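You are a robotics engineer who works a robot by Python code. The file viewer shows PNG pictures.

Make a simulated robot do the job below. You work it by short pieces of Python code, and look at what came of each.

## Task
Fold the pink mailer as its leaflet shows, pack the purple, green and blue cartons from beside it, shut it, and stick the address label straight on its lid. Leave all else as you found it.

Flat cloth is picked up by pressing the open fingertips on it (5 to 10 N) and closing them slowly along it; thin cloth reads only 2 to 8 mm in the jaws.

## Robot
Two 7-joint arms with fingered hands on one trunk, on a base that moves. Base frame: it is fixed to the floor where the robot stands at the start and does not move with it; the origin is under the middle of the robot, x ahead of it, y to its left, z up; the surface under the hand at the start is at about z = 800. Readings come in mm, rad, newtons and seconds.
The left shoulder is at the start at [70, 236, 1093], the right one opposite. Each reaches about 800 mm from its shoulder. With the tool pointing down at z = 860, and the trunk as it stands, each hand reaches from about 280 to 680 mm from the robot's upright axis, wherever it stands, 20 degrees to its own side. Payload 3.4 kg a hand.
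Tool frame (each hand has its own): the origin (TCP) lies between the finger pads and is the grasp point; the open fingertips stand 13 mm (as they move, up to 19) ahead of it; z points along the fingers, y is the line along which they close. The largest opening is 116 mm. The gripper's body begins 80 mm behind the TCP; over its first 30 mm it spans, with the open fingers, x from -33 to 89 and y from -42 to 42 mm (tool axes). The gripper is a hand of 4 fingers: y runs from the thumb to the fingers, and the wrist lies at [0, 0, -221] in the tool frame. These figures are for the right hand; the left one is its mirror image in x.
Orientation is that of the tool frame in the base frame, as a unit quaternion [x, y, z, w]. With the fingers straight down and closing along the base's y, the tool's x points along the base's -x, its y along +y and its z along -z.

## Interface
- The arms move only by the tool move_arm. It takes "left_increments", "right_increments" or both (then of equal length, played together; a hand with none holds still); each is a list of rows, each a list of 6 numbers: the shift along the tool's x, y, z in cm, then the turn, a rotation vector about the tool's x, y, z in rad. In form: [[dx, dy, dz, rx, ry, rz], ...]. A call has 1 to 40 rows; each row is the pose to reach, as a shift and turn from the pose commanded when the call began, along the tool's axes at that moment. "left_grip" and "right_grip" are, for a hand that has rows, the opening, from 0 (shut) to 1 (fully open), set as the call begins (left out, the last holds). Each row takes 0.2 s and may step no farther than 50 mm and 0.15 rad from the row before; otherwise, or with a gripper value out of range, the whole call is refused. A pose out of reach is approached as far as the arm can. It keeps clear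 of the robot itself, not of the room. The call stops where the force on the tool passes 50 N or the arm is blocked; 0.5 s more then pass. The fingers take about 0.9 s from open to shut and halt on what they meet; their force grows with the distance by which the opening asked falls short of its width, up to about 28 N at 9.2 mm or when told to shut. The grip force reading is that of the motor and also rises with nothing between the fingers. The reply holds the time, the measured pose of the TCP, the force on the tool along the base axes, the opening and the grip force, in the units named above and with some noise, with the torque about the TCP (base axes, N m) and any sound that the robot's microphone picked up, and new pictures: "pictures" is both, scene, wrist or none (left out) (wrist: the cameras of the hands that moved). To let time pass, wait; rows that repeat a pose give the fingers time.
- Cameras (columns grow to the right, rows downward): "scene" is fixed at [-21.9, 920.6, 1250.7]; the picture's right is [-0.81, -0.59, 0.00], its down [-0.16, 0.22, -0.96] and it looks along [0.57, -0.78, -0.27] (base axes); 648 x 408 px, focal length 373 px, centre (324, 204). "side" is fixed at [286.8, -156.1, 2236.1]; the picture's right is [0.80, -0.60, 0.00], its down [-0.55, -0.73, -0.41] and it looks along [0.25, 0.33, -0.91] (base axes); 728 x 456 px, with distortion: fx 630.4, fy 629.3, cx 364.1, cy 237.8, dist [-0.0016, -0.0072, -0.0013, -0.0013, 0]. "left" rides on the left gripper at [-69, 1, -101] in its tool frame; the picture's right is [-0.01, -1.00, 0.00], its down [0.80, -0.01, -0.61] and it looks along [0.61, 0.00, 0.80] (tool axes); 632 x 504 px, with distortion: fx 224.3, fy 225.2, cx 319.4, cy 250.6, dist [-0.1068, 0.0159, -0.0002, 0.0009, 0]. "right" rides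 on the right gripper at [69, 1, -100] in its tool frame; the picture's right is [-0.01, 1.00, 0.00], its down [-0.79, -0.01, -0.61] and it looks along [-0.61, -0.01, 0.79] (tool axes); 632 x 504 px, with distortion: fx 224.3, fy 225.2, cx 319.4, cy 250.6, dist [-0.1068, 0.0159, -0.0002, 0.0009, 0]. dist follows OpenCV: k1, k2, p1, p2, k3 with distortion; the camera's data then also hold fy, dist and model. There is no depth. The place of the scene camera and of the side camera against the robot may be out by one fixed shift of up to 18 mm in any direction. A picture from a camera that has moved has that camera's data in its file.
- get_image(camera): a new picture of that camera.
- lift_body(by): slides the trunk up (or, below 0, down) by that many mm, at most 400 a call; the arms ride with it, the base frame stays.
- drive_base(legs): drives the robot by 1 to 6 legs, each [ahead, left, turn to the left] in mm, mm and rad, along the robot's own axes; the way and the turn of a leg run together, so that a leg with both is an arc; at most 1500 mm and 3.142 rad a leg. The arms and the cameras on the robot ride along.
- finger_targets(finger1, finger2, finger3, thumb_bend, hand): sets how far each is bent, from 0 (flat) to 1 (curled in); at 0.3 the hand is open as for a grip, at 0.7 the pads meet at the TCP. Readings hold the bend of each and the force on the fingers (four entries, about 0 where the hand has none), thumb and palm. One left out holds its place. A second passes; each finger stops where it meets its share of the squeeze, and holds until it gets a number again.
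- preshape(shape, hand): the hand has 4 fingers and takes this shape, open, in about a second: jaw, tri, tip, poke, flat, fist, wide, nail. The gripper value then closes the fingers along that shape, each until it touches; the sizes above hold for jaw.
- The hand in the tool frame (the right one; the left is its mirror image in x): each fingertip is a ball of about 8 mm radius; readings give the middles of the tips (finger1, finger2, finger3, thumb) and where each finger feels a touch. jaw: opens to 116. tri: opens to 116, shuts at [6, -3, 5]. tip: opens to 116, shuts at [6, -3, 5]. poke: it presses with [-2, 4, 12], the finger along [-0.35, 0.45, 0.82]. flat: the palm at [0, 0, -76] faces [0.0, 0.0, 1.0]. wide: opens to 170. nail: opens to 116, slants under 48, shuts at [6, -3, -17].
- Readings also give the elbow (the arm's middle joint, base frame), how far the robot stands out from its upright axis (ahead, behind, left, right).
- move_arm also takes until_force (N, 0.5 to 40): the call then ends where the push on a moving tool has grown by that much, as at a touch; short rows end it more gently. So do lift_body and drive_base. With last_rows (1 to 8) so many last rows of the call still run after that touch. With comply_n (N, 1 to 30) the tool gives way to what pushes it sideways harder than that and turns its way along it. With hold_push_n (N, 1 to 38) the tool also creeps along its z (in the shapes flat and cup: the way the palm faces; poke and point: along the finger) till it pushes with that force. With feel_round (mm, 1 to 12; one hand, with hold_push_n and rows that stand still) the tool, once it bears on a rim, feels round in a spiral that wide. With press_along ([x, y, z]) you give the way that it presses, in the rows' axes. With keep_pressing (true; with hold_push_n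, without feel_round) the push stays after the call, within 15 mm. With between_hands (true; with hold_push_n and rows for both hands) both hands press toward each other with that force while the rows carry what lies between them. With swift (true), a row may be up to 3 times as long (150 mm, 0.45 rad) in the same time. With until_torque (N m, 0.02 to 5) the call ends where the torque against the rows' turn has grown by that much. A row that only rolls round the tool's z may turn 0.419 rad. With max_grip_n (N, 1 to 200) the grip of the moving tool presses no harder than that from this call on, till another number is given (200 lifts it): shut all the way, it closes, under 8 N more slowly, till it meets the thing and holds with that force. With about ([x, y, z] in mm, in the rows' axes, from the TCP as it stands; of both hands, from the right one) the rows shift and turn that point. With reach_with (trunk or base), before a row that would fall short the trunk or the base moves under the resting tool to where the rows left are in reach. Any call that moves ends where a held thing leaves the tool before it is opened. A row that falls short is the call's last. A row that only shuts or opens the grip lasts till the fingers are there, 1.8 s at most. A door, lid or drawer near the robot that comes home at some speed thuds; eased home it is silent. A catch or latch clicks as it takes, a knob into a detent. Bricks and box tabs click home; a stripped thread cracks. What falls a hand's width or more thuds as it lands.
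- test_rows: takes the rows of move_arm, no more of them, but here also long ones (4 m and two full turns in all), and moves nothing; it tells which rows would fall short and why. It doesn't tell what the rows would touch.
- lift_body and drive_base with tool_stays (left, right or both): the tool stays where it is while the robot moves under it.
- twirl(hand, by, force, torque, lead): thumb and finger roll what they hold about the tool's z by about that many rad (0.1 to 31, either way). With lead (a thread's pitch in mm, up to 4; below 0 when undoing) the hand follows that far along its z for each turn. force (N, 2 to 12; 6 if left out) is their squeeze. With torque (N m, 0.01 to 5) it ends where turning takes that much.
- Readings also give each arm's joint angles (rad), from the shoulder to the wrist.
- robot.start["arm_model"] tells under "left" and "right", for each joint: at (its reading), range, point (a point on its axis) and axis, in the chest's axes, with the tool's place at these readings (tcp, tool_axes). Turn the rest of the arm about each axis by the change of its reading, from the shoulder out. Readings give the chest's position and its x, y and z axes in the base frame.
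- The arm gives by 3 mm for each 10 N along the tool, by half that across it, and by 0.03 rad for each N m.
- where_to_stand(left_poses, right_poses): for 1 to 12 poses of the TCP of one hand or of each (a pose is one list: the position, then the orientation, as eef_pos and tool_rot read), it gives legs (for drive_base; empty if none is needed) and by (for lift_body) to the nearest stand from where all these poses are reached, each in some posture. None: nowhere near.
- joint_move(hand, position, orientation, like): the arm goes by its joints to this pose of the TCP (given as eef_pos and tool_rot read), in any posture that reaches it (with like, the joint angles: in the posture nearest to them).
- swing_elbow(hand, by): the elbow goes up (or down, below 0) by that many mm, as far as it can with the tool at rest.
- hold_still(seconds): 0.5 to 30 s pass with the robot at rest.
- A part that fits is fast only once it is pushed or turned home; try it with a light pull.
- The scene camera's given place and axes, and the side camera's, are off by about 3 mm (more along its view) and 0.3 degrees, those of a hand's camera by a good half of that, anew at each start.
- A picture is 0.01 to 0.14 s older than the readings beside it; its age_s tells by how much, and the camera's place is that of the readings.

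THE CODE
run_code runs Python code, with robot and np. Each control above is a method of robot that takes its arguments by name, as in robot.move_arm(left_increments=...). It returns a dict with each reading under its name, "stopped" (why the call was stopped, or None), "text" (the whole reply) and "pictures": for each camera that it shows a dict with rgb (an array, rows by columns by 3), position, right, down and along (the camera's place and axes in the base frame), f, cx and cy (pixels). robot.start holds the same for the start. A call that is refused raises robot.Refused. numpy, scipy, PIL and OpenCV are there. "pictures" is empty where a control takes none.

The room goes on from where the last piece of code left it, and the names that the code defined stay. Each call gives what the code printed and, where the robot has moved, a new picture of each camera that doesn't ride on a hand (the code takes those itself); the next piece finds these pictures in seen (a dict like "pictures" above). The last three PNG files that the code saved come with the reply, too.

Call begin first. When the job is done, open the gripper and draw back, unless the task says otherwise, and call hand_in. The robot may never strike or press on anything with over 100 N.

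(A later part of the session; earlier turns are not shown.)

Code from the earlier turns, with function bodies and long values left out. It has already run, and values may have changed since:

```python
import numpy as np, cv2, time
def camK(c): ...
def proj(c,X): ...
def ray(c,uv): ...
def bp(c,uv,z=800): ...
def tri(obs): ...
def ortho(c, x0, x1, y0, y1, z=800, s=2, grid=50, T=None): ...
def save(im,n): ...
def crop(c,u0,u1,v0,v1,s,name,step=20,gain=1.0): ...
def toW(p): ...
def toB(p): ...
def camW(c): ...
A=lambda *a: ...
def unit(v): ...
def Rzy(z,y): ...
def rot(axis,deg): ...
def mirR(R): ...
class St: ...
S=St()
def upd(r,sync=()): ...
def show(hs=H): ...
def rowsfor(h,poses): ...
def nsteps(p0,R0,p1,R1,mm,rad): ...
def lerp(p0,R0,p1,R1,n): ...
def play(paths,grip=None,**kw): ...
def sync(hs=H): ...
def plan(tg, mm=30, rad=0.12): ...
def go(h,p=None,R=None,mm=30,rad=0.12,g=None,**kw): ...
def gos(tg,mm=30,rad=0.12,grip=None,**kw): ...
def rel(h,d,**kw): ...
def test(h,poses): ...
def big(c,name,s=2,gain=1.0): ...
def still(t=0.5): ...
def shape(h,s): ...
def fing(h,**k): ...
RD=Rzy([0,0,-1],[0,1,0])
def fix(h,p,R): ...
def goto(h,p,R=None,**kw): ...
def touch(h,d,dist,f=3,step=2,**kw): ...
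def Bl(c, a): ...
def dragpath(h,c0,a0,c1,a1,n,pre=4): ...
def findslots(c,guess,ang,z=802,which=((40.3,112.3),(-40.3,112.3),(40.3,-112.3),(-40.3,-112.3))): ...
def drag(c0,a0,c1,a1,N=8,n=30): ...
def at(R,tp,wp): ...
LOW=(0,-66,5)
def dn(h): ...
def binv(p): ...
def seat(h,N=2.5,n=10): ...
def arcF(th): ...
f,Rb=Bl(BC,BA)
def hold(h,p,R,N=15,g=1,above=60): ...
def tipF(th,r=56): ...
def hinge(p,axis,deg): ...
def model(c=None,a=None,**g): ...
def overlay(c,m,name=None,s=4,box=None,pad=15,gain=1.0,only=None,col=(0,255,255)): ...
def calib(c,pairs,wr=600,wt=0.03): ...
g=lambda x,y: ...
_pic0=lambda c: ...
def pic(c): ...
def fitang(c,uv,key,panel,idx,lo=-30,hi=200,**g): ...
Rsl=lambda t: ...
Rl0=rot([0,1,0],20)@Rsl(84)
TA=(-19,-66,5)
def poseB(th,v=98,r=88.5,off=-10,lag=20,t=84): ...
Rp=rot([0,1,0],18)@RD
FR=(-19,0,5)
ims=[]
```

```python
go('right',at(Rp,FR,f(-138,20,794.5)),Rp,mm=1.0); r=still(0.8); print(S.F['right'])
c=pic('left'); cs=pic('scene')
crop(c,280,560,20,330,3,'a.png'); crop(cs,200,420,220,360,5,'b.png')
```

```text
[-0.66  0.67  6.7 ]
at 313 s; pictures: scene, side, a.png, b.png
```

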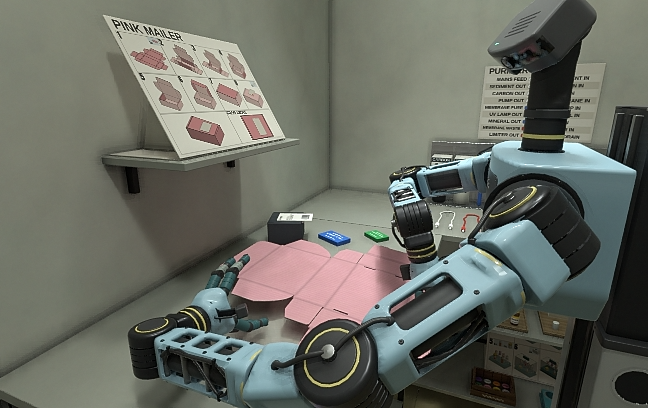

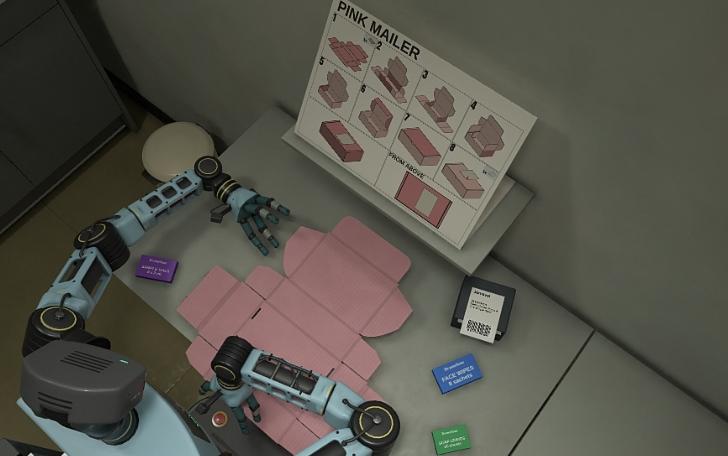

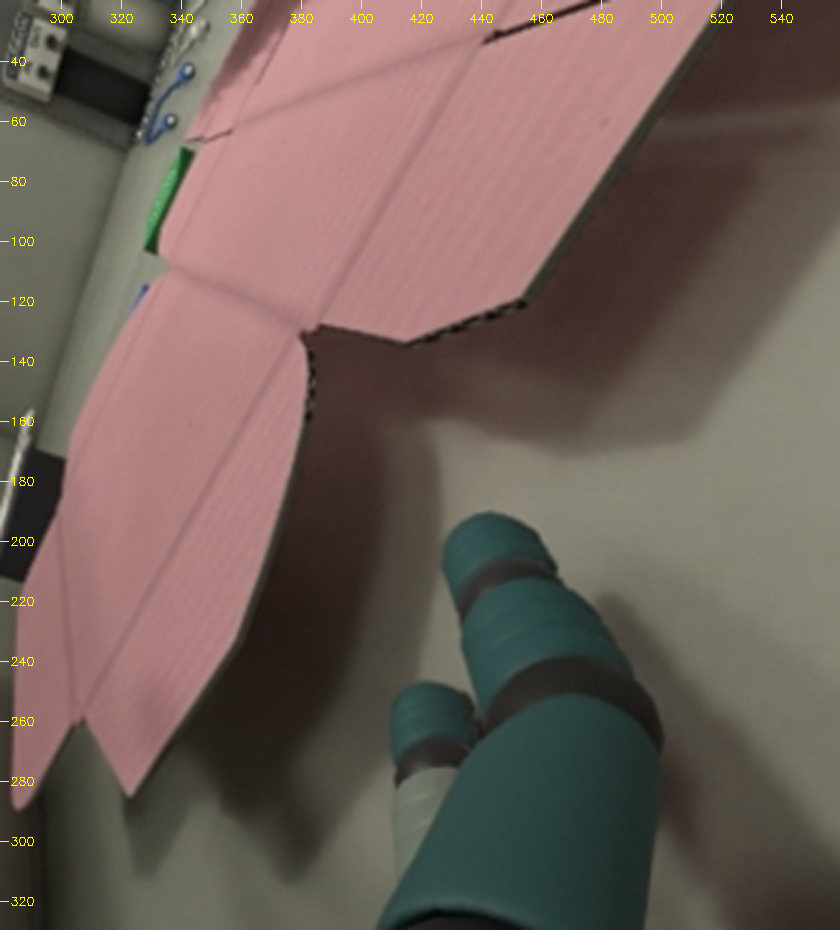

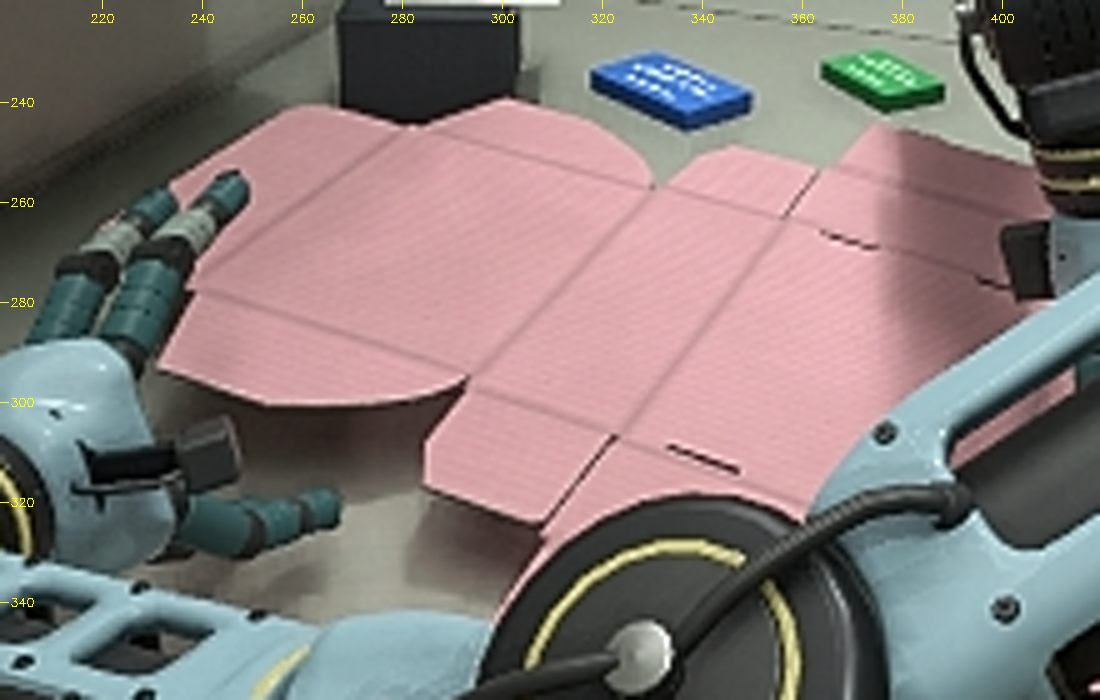

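```python
for a,b in [((454,119),(284.5,315.5)),((323,285),(231.5,293)),((380,130),(293,295))]:
    X,e=tri([(c,a),(cs,b)]); print(binv(X).round(1),e)
go('left',at(Rl0,TA,f(166,100,826)),Rl0,mm=6); r=still(0.6); show('left'); print(r.get('left_touch'),[binv(t).round(1) for t in S.tips['left']])
crop(pic('left'),280,600,20,380,3,'a.png')
```

```text
[128.1 183.8 838.2] [0.1, 0.1]
[250.2 187.5 863.5] [0.0, 0.0]
[147.6 109.9 842.1] [1.3, 1.3]
left p [589.1  98.9 880.7] err [-0.7 -0.1 -1. ] z [-0.04 -0.99 -0.1 ] y [ 0.34 -0.1   0.93] F [-0.4 -0.3 -0.1] w 115.0 ff [0.0, 0.0, 0.1, 0.0, 0.1, 0.0]
    q [ 0.84  0.55 -0.9   1.09  2.44 -1.25 -1.29] elb [304. 400. 950.] bend [0.3, 0.3, 0.3, 0.31] t 317.2
None [array([210.1,  85.7, 948.9]), array([245.6,  85.4, 935. ]), array([201.1, 100.6, 812.3]), array([165.1, 100.7, 824.8])]
at 317 s; pictures: scene, side, a.png
```

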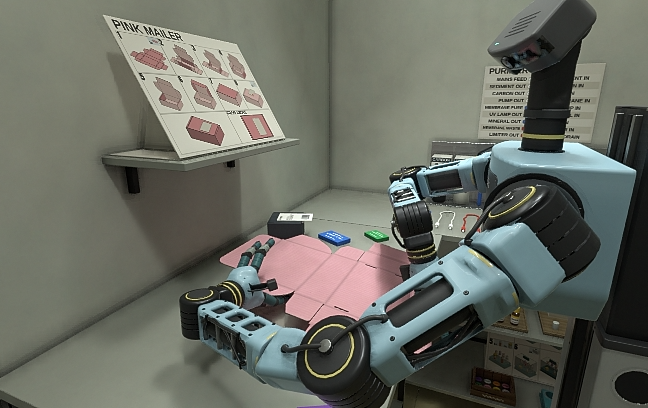

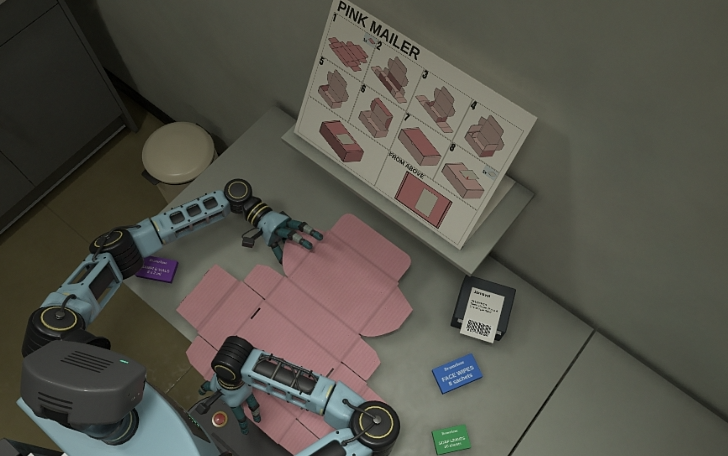

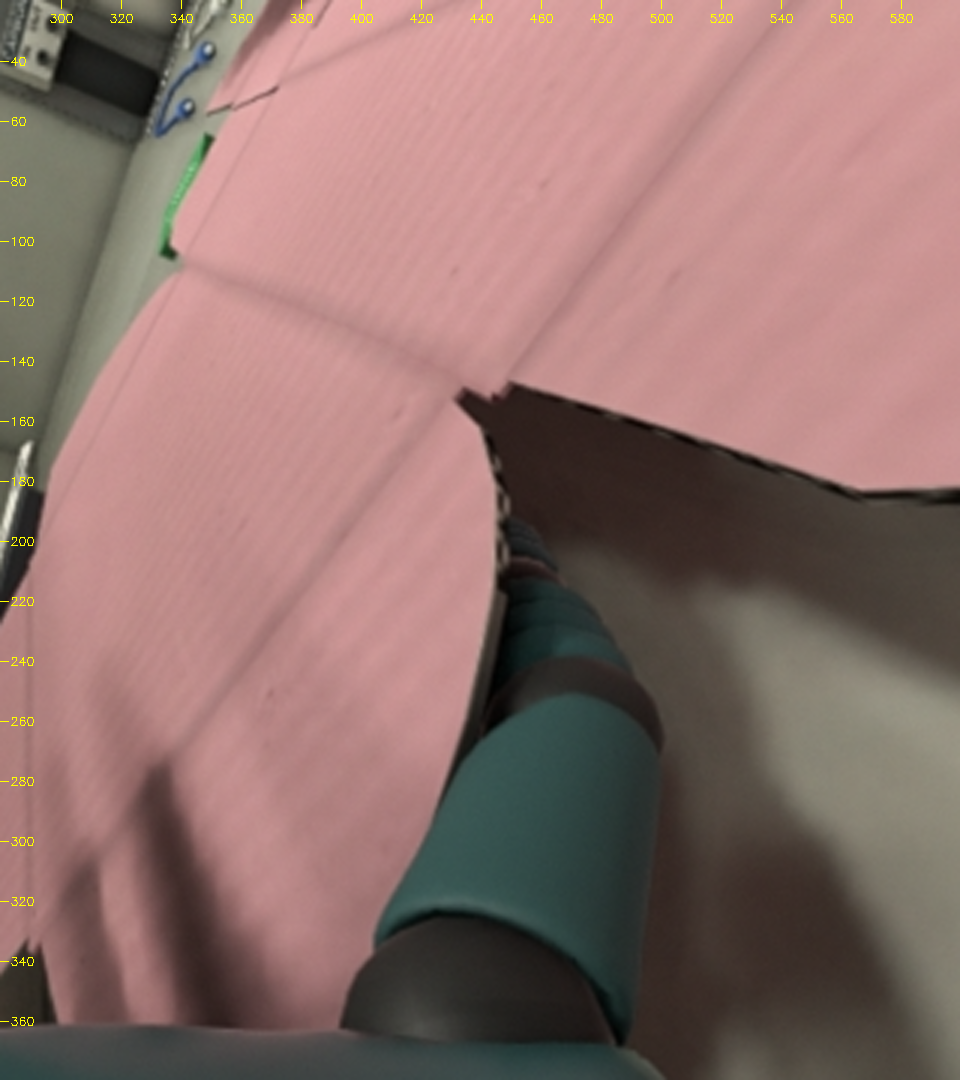

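```python
go('right',at(Rp,FR,f(-136,20,815)),Rp,mm=2); go('right',at(Rp,FR,f(-133,20,870)),Rp,mm=10); sync('right')
goto('right',f(0,-30,930),RD)
c=pic('right'); save(ortho(c,200,750,-330,330,808,2),'a.png'); show()
```

```text
left p [589.5 100.8 882.2] err [-0.3  1.8  0.5] z [-0.04 -0.99 -0.1 ] y [ 0.34 -0.11  0.93] F [-0.9  0.6 -1.3] w 114.8 ff [0.1, 0.0, 0.4, 0.1, 0.0, 0.0]
    q [ 0.84  0.56 -0.9   1.09  2.43 -1.25 -1.29] elb [303. 403. 951.] bend [0.3, 0.3, 0.3, 0.31] t 324.1
right p [383.3 -30.4 928.9] err [-0.6 -0.6 -1.1] z [ 0. -0. -1.] y [ 0.  1. -0.] F [-0.1 -0.5  0.2] w 115.9 ff [0.0, 0.1, 0.1, 0.0, 0.0, 0.0]
    q [ 1.55  0.61 -1.37  2.18  1.66 -1.73  0.  ] elb [ 350. -328. 1101.] bend [0.3, 0.3, 0.3, 0.3] t 324.1
at 324 s; pictures: scene, side, a.png
```

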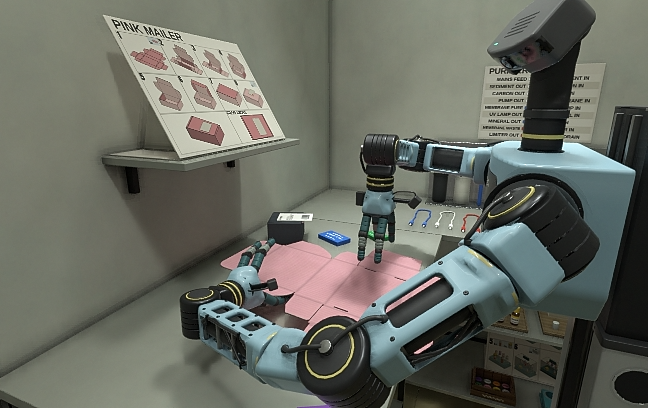

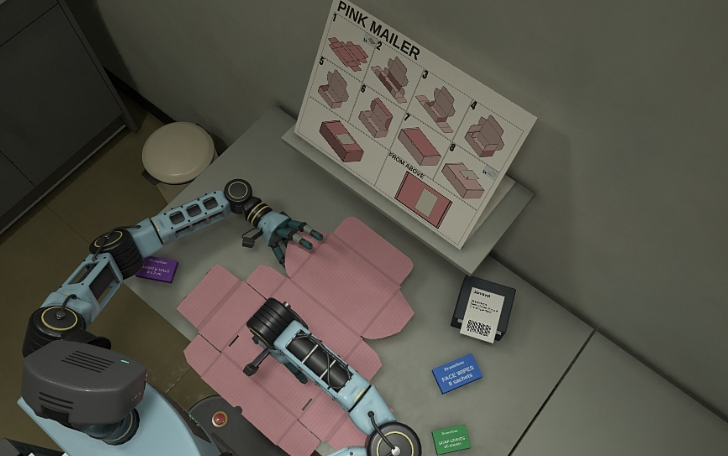

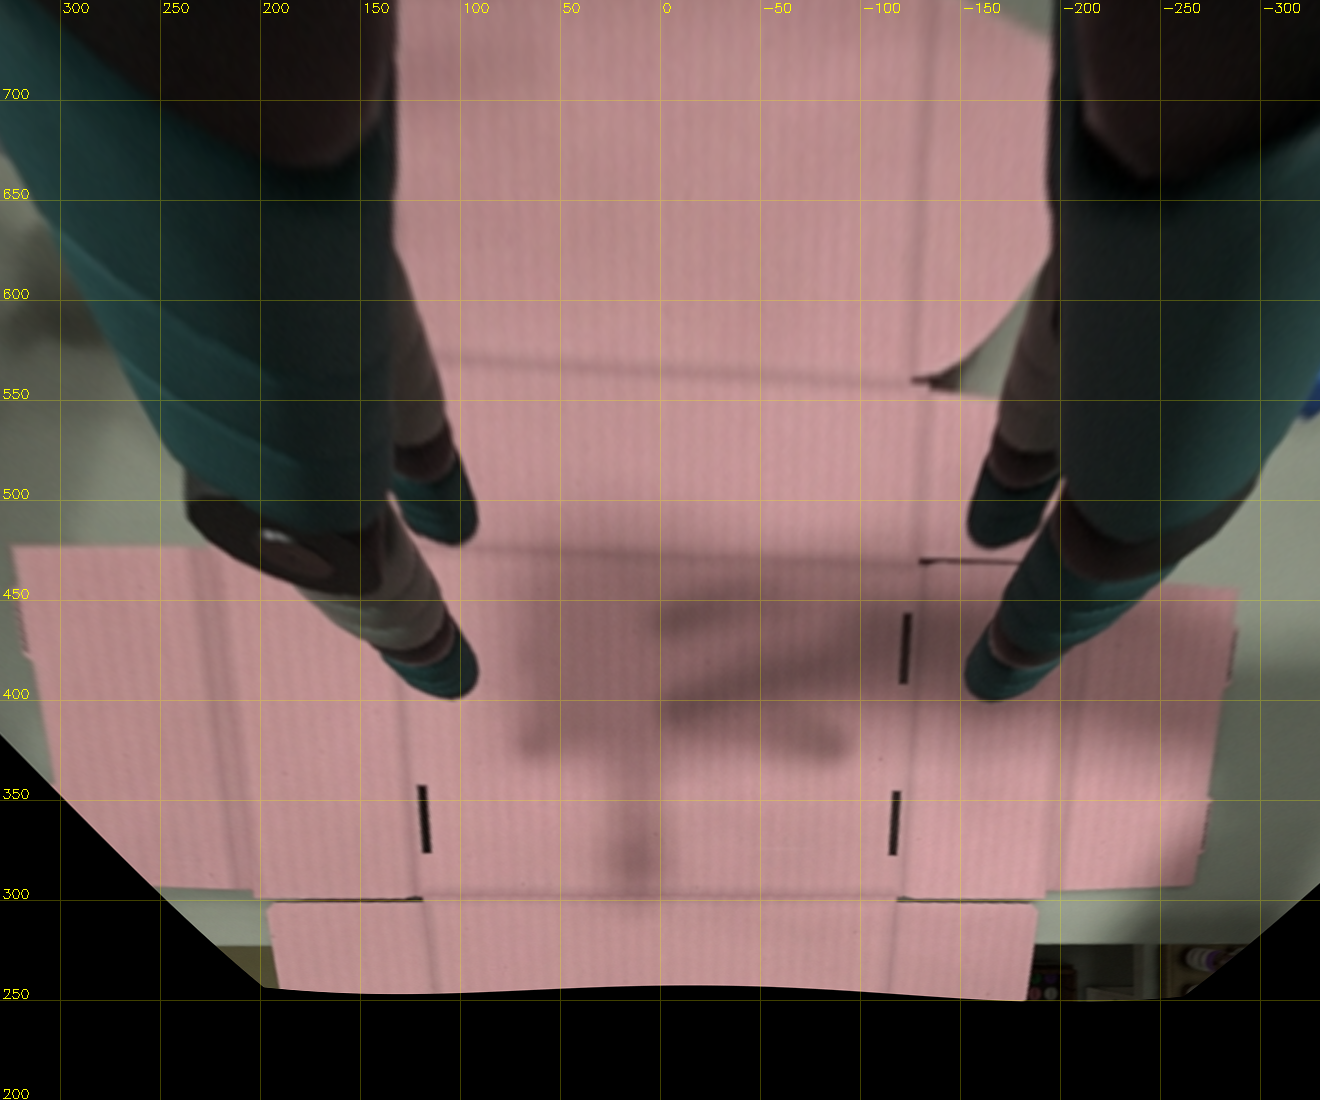

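```python
goto('right',f(25,-20,855),RD); go('right',f(25,-20,817),RD,mm=2.5); show()
r=play({'right':[(S.cp['right'],S.cR['right'])]*8},hold_push_n=20,keep_pressing=True); show(); print(r.get('left_touch'))
c=pic('right'); save(ortho(c,230,700,-250,250,802,2.5),'a.png'); big(pic('left'),'b.png')
```

```text
left p [588.1  98.5 880.5] err [-1.7 -0.4 -1.2] z [-0.03 -0.99 -0.09] y [ 0.34 -0.1   0.94] F [-0.5 -0.1 -4.2] w 115.0 ff [0.0, 0.1, 0.1, 0.1, 3.3, 0.0]
    q [ 0.84  0.55 -0.89  1.09  2.43 -1.25 -1.3 ] elb [301. 404. 949.] bend [0.3, 0.3, 0.3, 0.31] t 329.2
right p [404.5 -18.5 818. ] err [-4.3  1.1  1. ] z [ 0.01  0.01 -1.  ] y [0.   1.   0.01] F [1.4 0.2 7.8] w 115.7 ff [0.6, 3.9, 1.4, 0.1, 0.9, 0.1]
    q [ 1.35  0.58 -1.56  2.08  1.35 -1.56 -0.07] elb [ 350. -323. 1047.] bend [0.3, 0.29, 0.3, 0.3] t 329.2
left p [588.7  99.7 881.7] err [-1.1  0.7  0. ] z [-0.04 -0.99 -0.1 ] y [ 0.34 -0.1   0.94] F [-0.2 -0.1 -4.5] w 116.0 ff [0.0, 0.0, 0.0, 0.0, 3.1, 0.0]
    q [ 0.84  0.55 -0.9   1.09  2.43 -1.25 -1.3 ] elb [305. 404. 950.] bend [0.3, 0.3, 0.3, 0.3] t 331.4
right p [404.7 -20.  813.9] err [0. 0. 0.] z [ 0.01  0.   -1.  ] y [0.01 1.   0.  ] F [ 1.9 -0.5 19.2] w 115.8 ff [4.0, 4.2, 3.5, 0.1, 7.4, 0.0]
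    q [ 1.35  0.58 -1.57  2.07  1.34 -1.56 -0.07] elb [ 350. -320. 1044.] bend [0.3, 0.3, 0.29, 0.23] t 331.4
[None, None, None, [-22.4, -52.3, -23.8]]
at 331 s; pictures: scene, side, a.png, b.png
```

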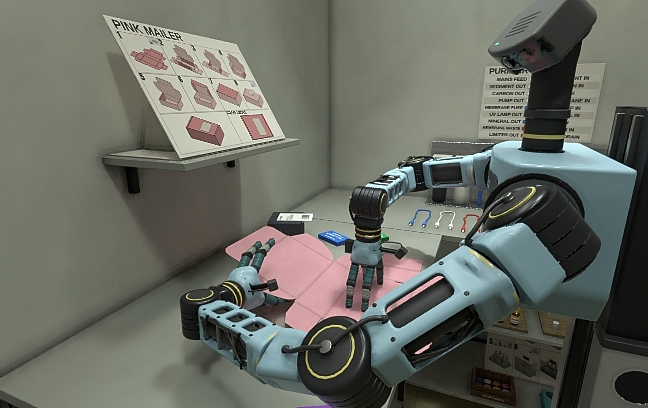

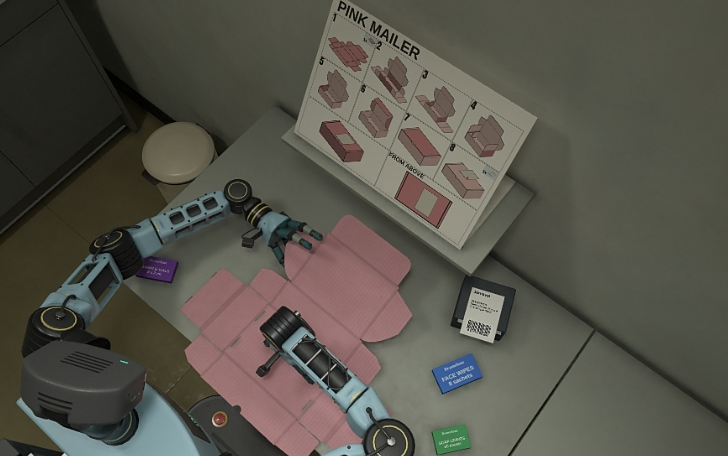

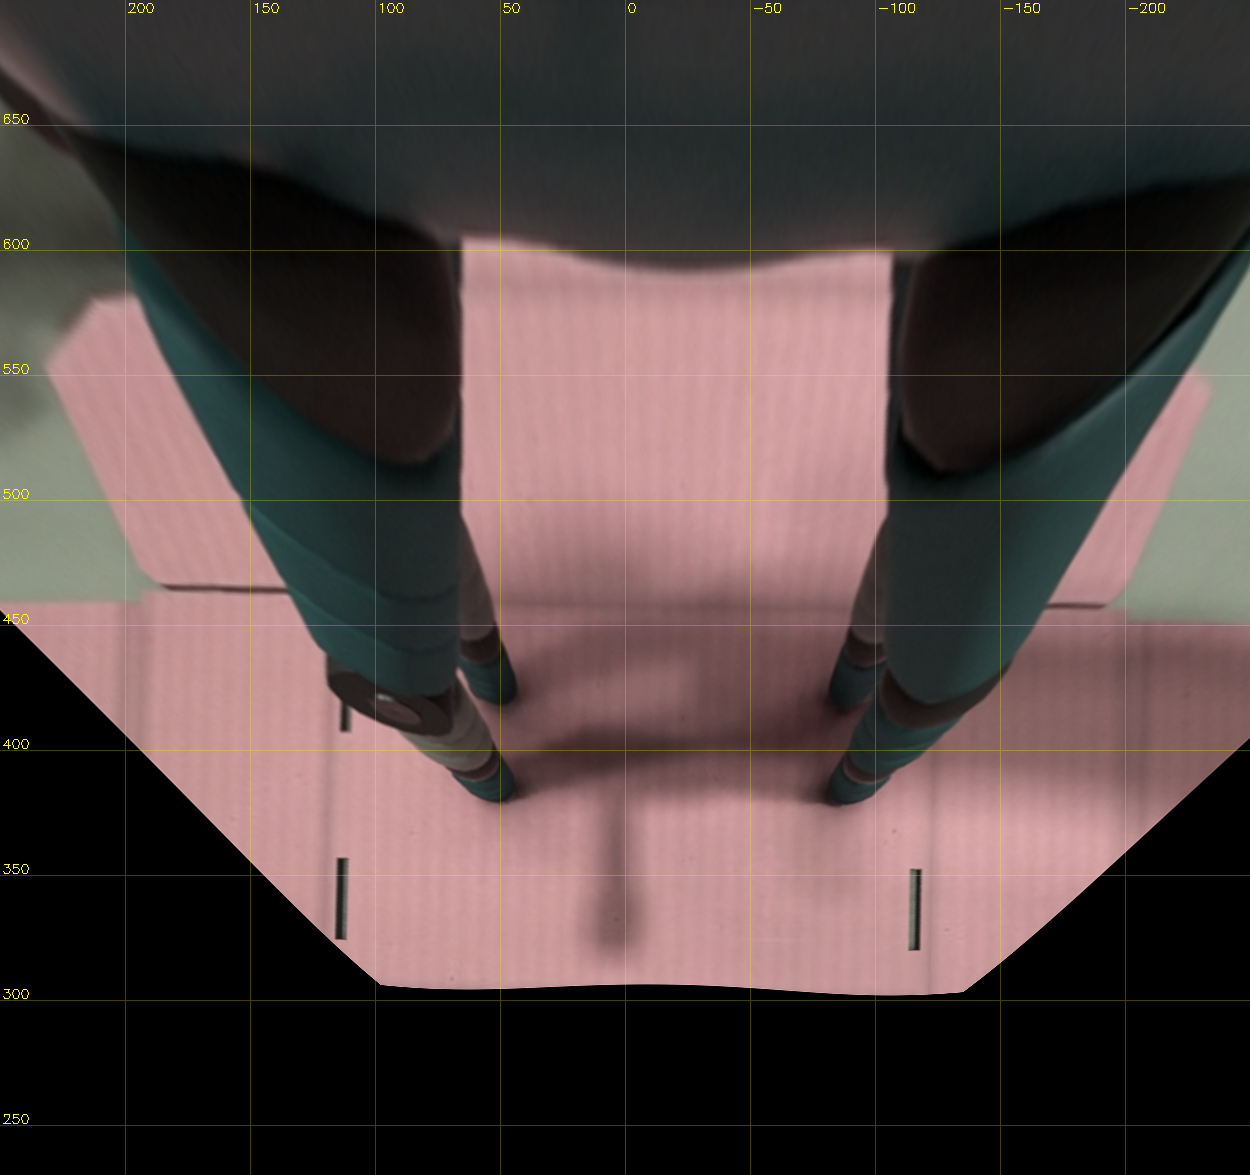

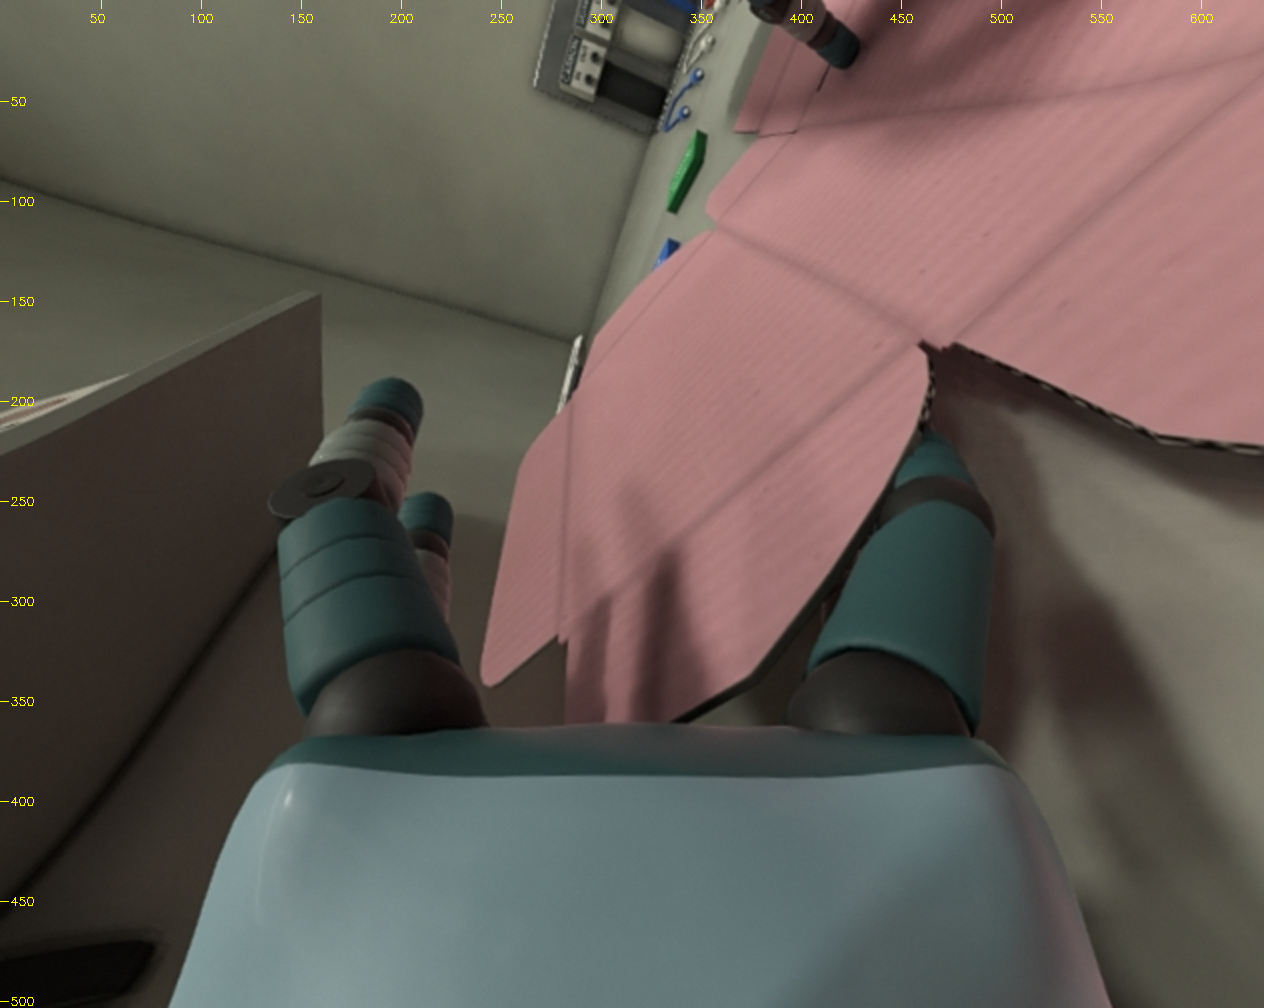

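```python
BC,BA=A(380,-1.5),-1.1; f,Rb=Bl(BC,BA)
pp=[poseB(30,98,95,-11,40,88),poseB(42,97,95,-10,38,96),poseB(55,96,94,-9.5,35,98),poseB(68,96,93,-9.5,35,98),poseB(80,96,92,-9.5,35,98)]
r=test('left',pp)
if 'every row' in r['text']:
    for p in pp:
        gos({'left':[p]},mm=5,rad=0.05); r=still(0.5); print(S.F['left'],r['left_finger forces'],r.get('left_touch'),S.F['right'])
    c1=pic('scene'); big(pic('left'),'b.png')
    gos({'left':[poseB(60,96,93,-9.5,35,98),poseB(42,96,93,-9.5,35,96)]},mm=6,rad=0.06); r=still(1); print(r['left_finger forces'])
    c2=pic('scene')
    save(np.hstack([overlay(c1,model(B=80),None,3.5,(230,430,130,380)),overlay(c2,model(B=55),None,3.5,(230,430,130,380))]),'a.png')
```

```text
every row is in reach
left fingertips at the last pose, as now bent (base frame): [[321.0, 340.0, 983.0], [347.0, 346.0, 1009.0], [442.0, 348.0, 917.0], [416.0, 343.0, 891.0]]
[-0.71  3.05 -3.5 ] [0.0, 0.0, 0.0, 0.1, 4.9, 0.0] [None, None, None, [-24.1, -55.3, -13.7]] [ 1.98 -1.19 22.2 ]
[ 2.57  2.57 -2.3 ] [0.0, 0.0, 0.1, 0.0, 3.7, 0.1] [None, None, None, [-23.0, -55.1, -13.5]] [ 1.07 -2.42 20.1 ]
[ 2.93  0.22 -1.3 ] [0.0, 0.1, 0.0, 0.1, 2.8, 0.0] [None, None, None, [-23.0, -55.3, -12.6]] [ 1.05 -1.18 20.6 ]
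[2.32 0.68 0.2 ] [0.0, 0.0, 0.0, 0.0, 2.9, 0.1] [None, None, None, [-23.7, -53.7, -15.8]] [ 2.34 -1.38 20.5 ]
[1.88 0.99 0.2 ] [0.0, 0.0, 0.0, 0.0, 2.8, 0.0] [None, None, None, [-23.0, -54.5, -18.2]] [ 1.17 -1.1  19.8 ]
[0.1, 0.0, 0.0, 0.0, 0.0, 0.1]
at 350 s; pictures: scene, side, b.png, a.png
```

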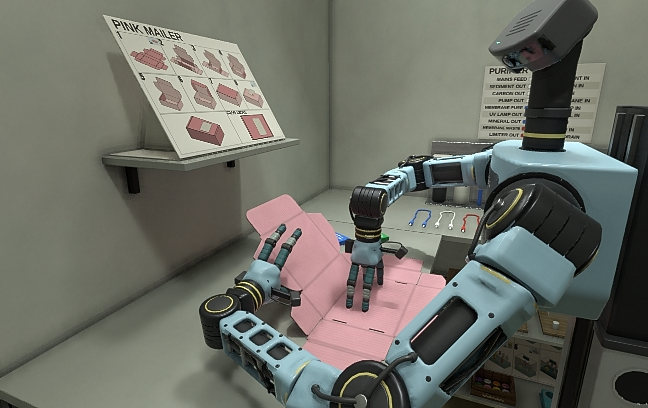

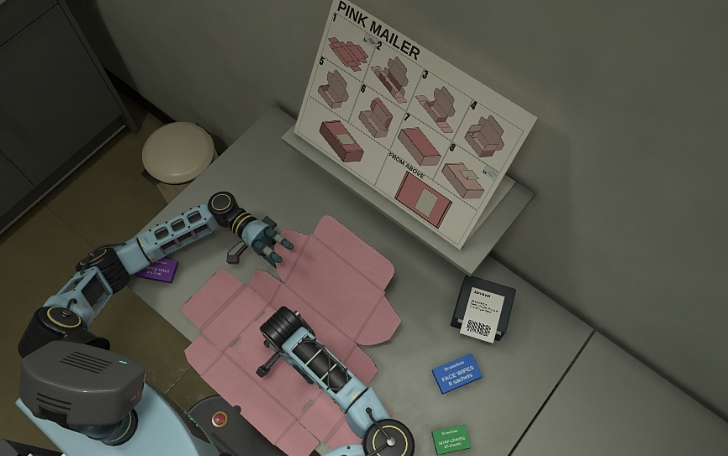

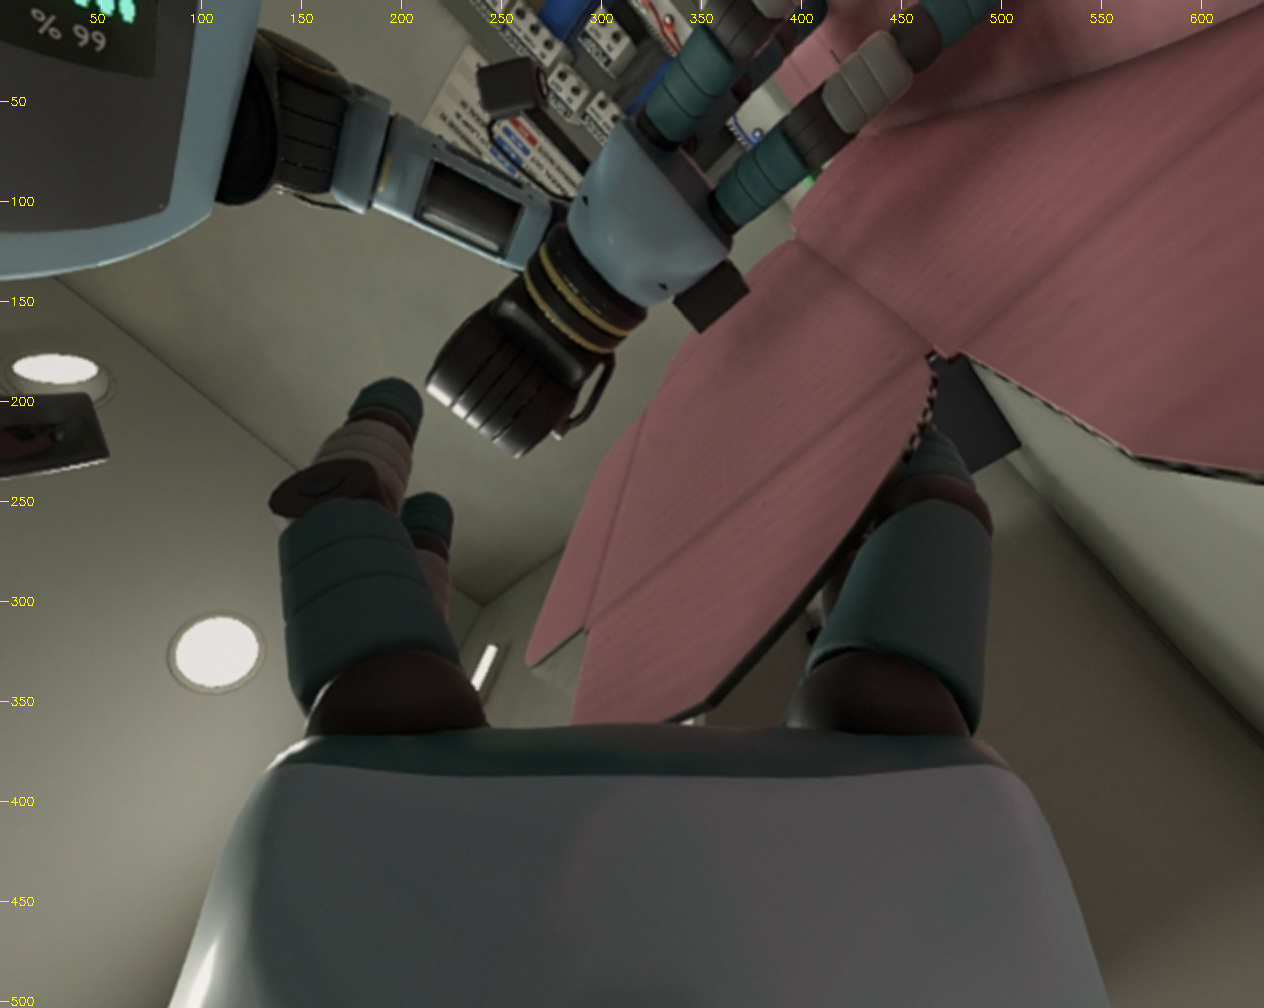

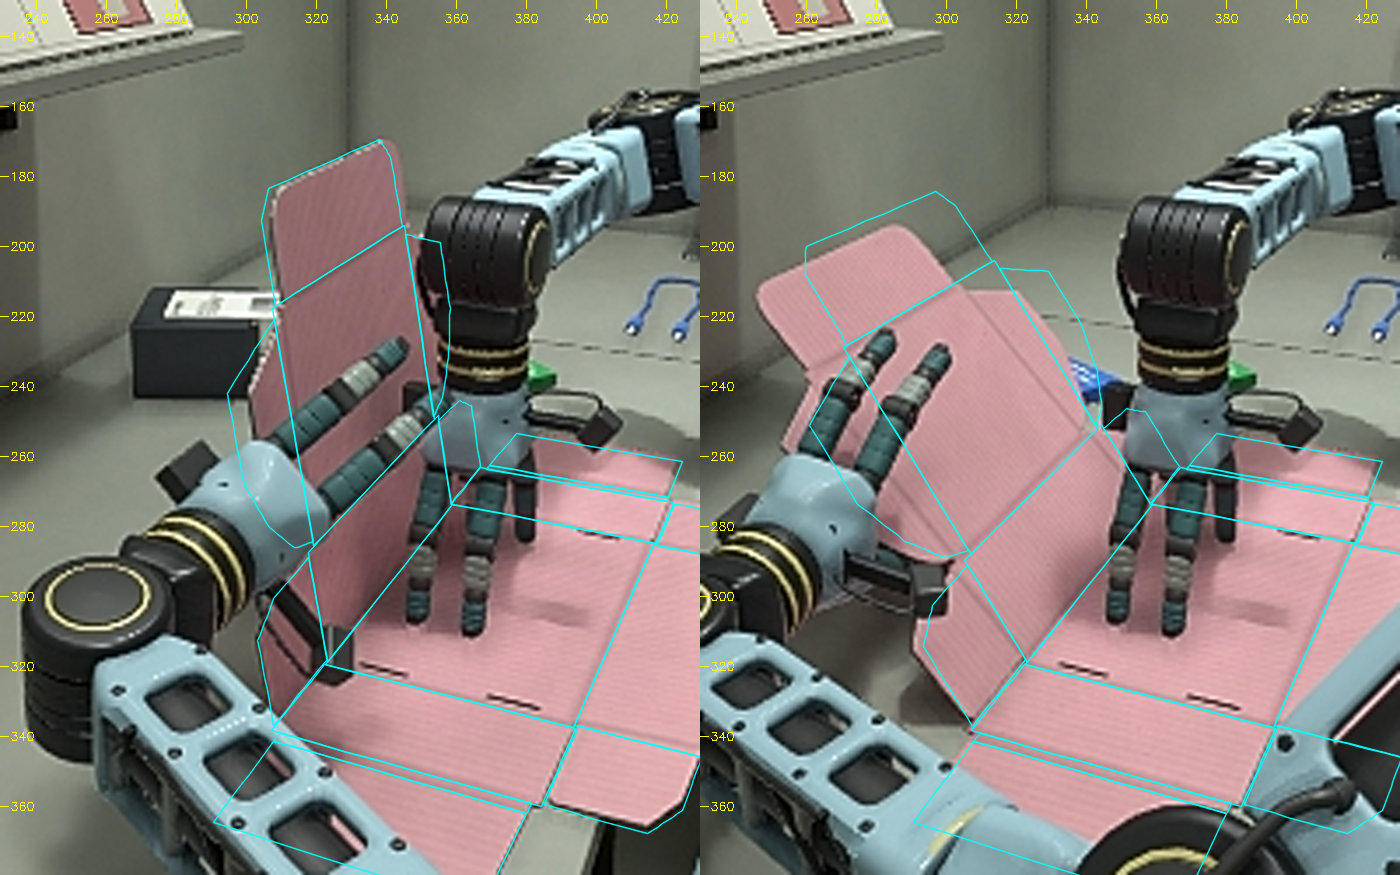

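```python
def tipsjaw(w):
    y=w/2+8; z=5.
    return [(19,y,z),(-19,y,z),(-19,-y,z),(19,-y,z)]
def handsph(h,p,R,tips=None,w=116,elbow=None):
    sx=1 if h=='right' else -1
    if tips is None: tips=[(sx*a,b,c) for a,b,c in tipsjaw(w)]
    L=[]
    for i,(t,(bx,by)) in enumerate(zip(tips,[(19,1),(-19,1),(-19,-1),(19,-1)])):
        t=A(*t); b=A(sx*bx,by*27,-82); d=t-b; D=np.linalg.norm(d); L1,L2=48,51
        D=min(D,L1+L2-1e-3); a=(L1**2-L2**2+D*D)/(2*D); hh=np.sqrt(max(0,L1**2-a*a)); e=unit(d)
        n=np.cross(e,A(1,0,0))*by; n=unit(n); k=b+e*a+n*hh
        L+=[('tip%d'%i,t,8)]+[('mid%d'%i,t+(k-t)*s,8+2.5*s) for s in np.linspace(.12,1,8)]+[('prox%d'%i,k+(b-k)*s,11.5) for s in np.linspace(.05,1,6)]
    for x in (-19,0,19):
        for y in (-28,-9,9,28):
            for z in (-91,-108): L.append(('palm',A(x,y,z),15))
    for z in (-125,-145,-165,-185): L.append(('neck',A(0,0,z),35))
    L.append(('wrist',A(0,0,-221),52))
    L+=[('cam',A(sx*73,0,-106),21),('cam',A(sx*50,0,-124),12),('cam',A(sx*68,0,-130),10),('box',A(-sx*44,0,-105),14),('box',A(-sx*44,0,-125),14)]
    L=[(n,p+R@c,r) for n,c,r in L]
    if elbow is not None:
        wv=p+R@A(0,0,-221); L+=[('fore',wv+(elbow-wv)*s,42) for s in np.linspace(.15,.9,8)]+[('elbow',elbow,65)]
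    return L
def nowsph(h): return handsph(h,S.p[h],S.R[h],S.r[h+'_fingertips'],elbow=toW(S.r[h+'_elbow']))
def polydist(Q,V):
    n=unit(np.cross(V[1]-V[0],V[2]-V[1])); hgt=(Q-V[0])@n; ins=np.ones(len(Q),bool); de=np.full(len(Q),1e9)
    for i in range(len(V)):
        a,b=V[i],V[(i+1)%len(V)]; e=b-a; ins&=(np.cross(e,Q-a)@n)>=0
        s=np.clip((Q-a)@e/(e@e),0,1); de=np.minimum(de,np.linalg.norm(Q-a-s[:,None]*e,axis=1))
    return np.where(ins,np.abs(hgt),de)
def clear(L,m,other=None,lim=12,tag=''):
    Q=np.array([l[1] for l in L]); r=np.array([l[2] for l in L]); nm=[l[0] for l in L]; res={}
    ds={k:polydist(Q,V)-r-1 for k,V in m.items()}
    ds['table']=np.where(Q[:,0]+r>279,Q[:,2]-r-800,99)
    if other is not None:
        Q2=np.array([l[1] for l in other]); r2=np.array([l[2] for l in other])
        ds['hand']=(np.linalg.norm(Q[:,None]-Q2[None],axis=2)-r2[None]).min(1)-r
    for k,d in ds.items():
        for i in np.where(d<lim)[0]:
            key=nm[i]+'/'+k; res[key]=min(res.get(key,99),d[i])
    print(tag,' '.join('%s:%.0f'%(k,v) for k,v in sorted(res.items(),key=lambda x:x[1])[:12])); return res
def drawsph(c,L,im,box,s):
    for n,q,r in L:
        uv=proj(c,q)[0]
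        if np.isnan(uv[0]): continue
        z=(q-c['position'])@c['along']; cv2.circle(im,tuple(int(x) for x in (uv-A(box[0],box[2])+.5)*s),int(r*c['f']/z*s),(255,255,0),1,cv2.LINE_AA)
    return im
box=(190,470,150,400); im=overlay(c2,model(B=46,L=-3),None,4.5,box)
save(drawsph(c2,nowsph('left')+nowsph('right'),im,box,4.5),'a.png')
clear(nowsph('left'),model(B=46,L=-3),nowsph('right'))
```

```text
prox3/dl:-2 mid3/dl:2 mid3/L:4 prox2/dl:5 tip3/L:5 palm/dl:9 tip3/dl:9
at 350 s; pictures: a.png
```

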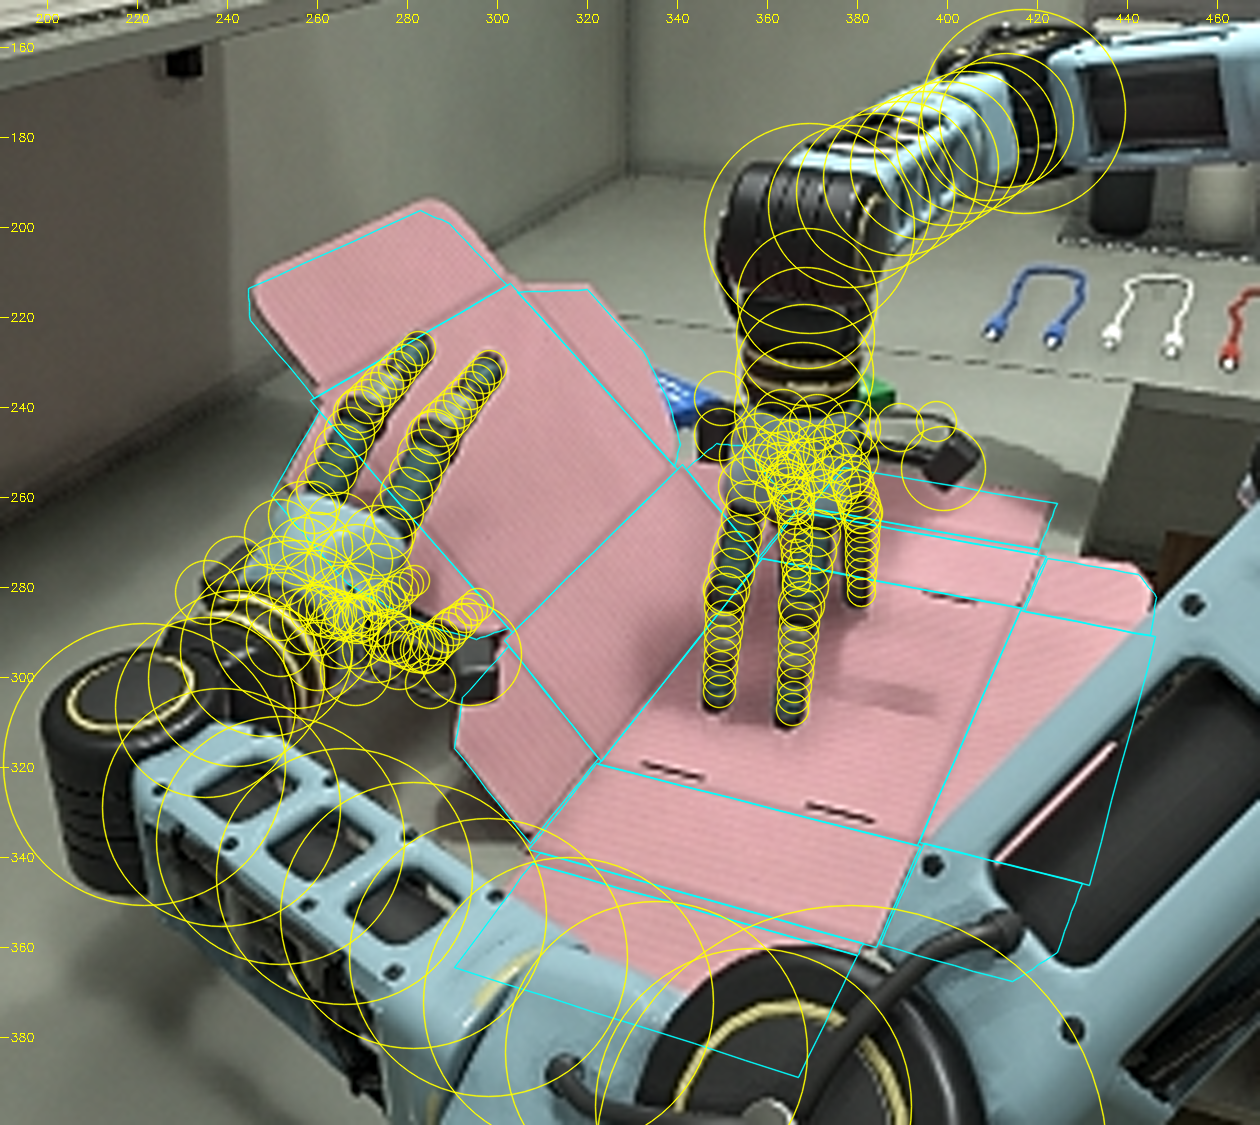

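```python
def tips_b(h,b):
    bb=[0,0.14,0.29,0.47,0.6,0.67,0.84,0.99]; yy=[93,81,67,41.8,23,11.8,-12,-21.4]; zz=[-11,-2.7,5,6.7,5.3,5,-13.8,-39.8]
    sx=1 if h=='right' else -1
    return [(sx*x,s*np.interp(k,bb,yy),np.interp(k,bb,zz)) for k,(x,s) in zip(b,[(19,1),(-19,1),(-19,-1),(19,-1)])]
for t,yaw,v in ((59,0,-60),(59,-15,-60),(62,-20,-40),(59,0,-90)):
    Rh=Rb@rot([0,0,1],yaw)@rot([1,0,0],t)@RD; ph=at(Rh,LOW,f(-45,v,811))
    Lh=handsph('right',ph,Rh,tips_b('right',[.62,.62,.3,.3]))
    for B in (125,135): clear(Lh,model(B=B),tag=f'{t} {yaw} {v} B{B}')
Rh=Rb@rot([0,0,1],-15)@rot([1,0,0],59)@RD; ph=at(Rh,LOW,f(-45,-60,811)); Lh=handsph('right',ph,Rh,tips_b('right',[.62,.62,.3,.3]))
for B in (80,100,115,125):
  for lag,t,r_,v in ((35,98,92,96),(45,103,92,100),(55,106,92,100),(50,110,88,100)):
    p,R=poseB(B,v,r_,-9.5,lag,t); clear(handsph('left',p,R),model(B=B),Lh,tag=f'B{B} lag{lag} t{t}')
```

```text
59 0 -60 B125 neck/dr:-25 palm/dr:-15 palm/L:-14 box/dr:-8 prox1/L:-6 mid1/L:-1 box/L:0 tip2/base:1 tip3/base:1 wrist/dr:2 neck/L:2 tip2/table:3
59 0 -60 B135 neck/dr:-27 palm/L:-16 palm/dr:-15 mid1/L:-8 prox0/L:-8 neck/L:-4 mid0/L:-3 prox2/dr:-2 prox2/L:0 tip2/base:1 tip3/base:1 tip2/table:3
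59 -15 -60 B125 box/dr:-10 palm/dr:-7 prox1/L:-6 palm/L:-5 mid1/L:-5 neck/dr:1 tip2/base:1 tip3/base:1 tip2/table:3 tip3/table:3 mid2/base:5 mid3/base:5
59 -15 -60 B135 neck/dr:-32 palm/dr:-13 palm/L:-13 mid1/L:-9 prox0/L:-8 neck/L:-8 mid0/L:-7 palm/T:-6 tip1/L:-3 tip2/base:1 tip3/base:1 tip2/table:3
62 -20 -40 B125 prox1/L:-6 mid1/L:-5 box/dr:-0 palm/L:1 tip2/base:1 tip3/base:1 palm/dr:3 tip2/table:3 tip3/table:3 box/L:3 mid2/base:5 mid3/base:5
62 -20 -40 B135 neck/dr:-23 neck/L:-17 palm/L:-16 palm/dr:-13 mid1/L:-9 prox0/L:-9 mid0/L:-8 tip1/L:-6 palm/T:-5 neck/T:-3 box/dr:-3 prox1/L:0
59 0 -90 B125 neck/dr:-15 palm/dr:-15 box/dr:-8 prox1/dr:-6 prox1/L:-5 mid1/L:-1 palm/L:1 tip2/base:1 tip3/base:1 tip2/table:3 tip3/table:3 mid2/base:5
59 0 -90 B135 neck/dr:-27 palm/dr:-16 mid1/L:-8 prox0/dr:-8 prox0/L:-7 mid0/L:-3 prox2/dr:-2 palm/L:1 tip2/base:1 tip3/base:1 tip2/table:3 tip3/table:3
B80 lag35 t98 prox3/dl:-3 mid3/dl:-2 mid3/L:-0 tip3/L:1 prox2/dl:4 tip3/dl:6 palm/dl:11 mid3/B:12
B80 lag45 t103 tip3/L:1 mid3/L:1 mid3/dl:1 tip3/dl:3 prox3/dl:3 mid3/B:11
B80 lag55 t106 tip3/L:1 mid3/L:1 mid3/dl:1 tip3/dl:3 prox3/dl:5 prox1/dl:10 mid3/B:11 prox3/eBl:11 mid3/eBl:11 mid1/dl:12
B80 lag50 t110 tip3/L:1 mid3/L:1 mid3/dl:1 tip3/dl:3 mid3/B:8 prox3/eBl:8 mid3/eBl:9 tip3/B:9 prox3/dl:10
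B100 lag35 t98 prox3/dl:-3 mid3/dl:-2 mid3/L:-0 tip3/L:0 prox2/dl:4 tip3/dl:6 palm/dl:11 mid3/B:12
B100 lag45 t103 tip3/L:1 mid3/L:1 mid3/dl:1 tip3/dl:3 prox3/dl:3 mid3/B:11
B100 lag55 t106 tip3/L:1 mid3/L:1 mid3/dl:1 tip3/dl:3 prox3/dl:5 prox1/dl:10 mid3/B:11 prox3/eBl:11 mid3/eBl:11 mid1/dl:12
B100 lag50 t110 tip3/L:0 mid3/L:1 mid3/dl:1 tip3/dl:3 mid3/B:8 prox3/eBl:8 mid3/eBl:9 tip3/B:9 prox3/dl:10
B115 lag35 t98 prox3/dl:-3 mid3/dl:-2 mid3/L:-0 tip3/L:0 prox2/dl:4 tip3/dl:6 palm/dl:11 mid3/B:12
B115 lag45 t103 tip3/L:0 mid3/L:1 mid3/dl:1 tip3/dl:3 prox3/dl:3 mid3/B:11
B115 lag55 t106 tip3/L:0 mid3/L:1 mid3/dl:1 tip3/dl:3 prox3/dl:5 prox1/dl:10 mid3/B:11 prox3/eBl:11 mid3/eBl:11 mid1/dl:12
B115 lag50 t110 tip3/L:0 mid3/L:1 mid3/dl:1 tip3/dl:3 mid3/B:8 prox3/eBl:8 mid3/eBl:9 tip3/B:9 prox3/dl:10
B125 lag35 t98 prox3/dl:-3 mid3/dl:-2 mid3/L:-0 tip3/L:1 prox2/dl:4 cam/il:5 tip3/dl:6 cam/table:7 cam/pl:10 palm/dl:11 mid3/B:12
B125 lag45 t103 tip3/L:0 mid3/L:1 mid3/dl:1 tip3/dl:3 prox3/dl:3 mid3/B:11
B125 lag55 t106 tip3/L:1 mid3/L:1 mid3/dl:1 tip3/dl:3 prox3/dl:5 prox1/dl:10 mid3/B:11 prox3/eBl:11 mid3/eBl:11 mid1/dl:12
B125 lag50 t110 tip3/L:1 mid3/L:1 mid3/dl:1 tip3/dl:3 mid3/B:8 prox3/eBl:8 mid3/eBl:9 tip3/B:9 cam/il:10 prox3/dl:10 cam/table:12
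at 350 s; pictures: none, as the robot has not moved
```

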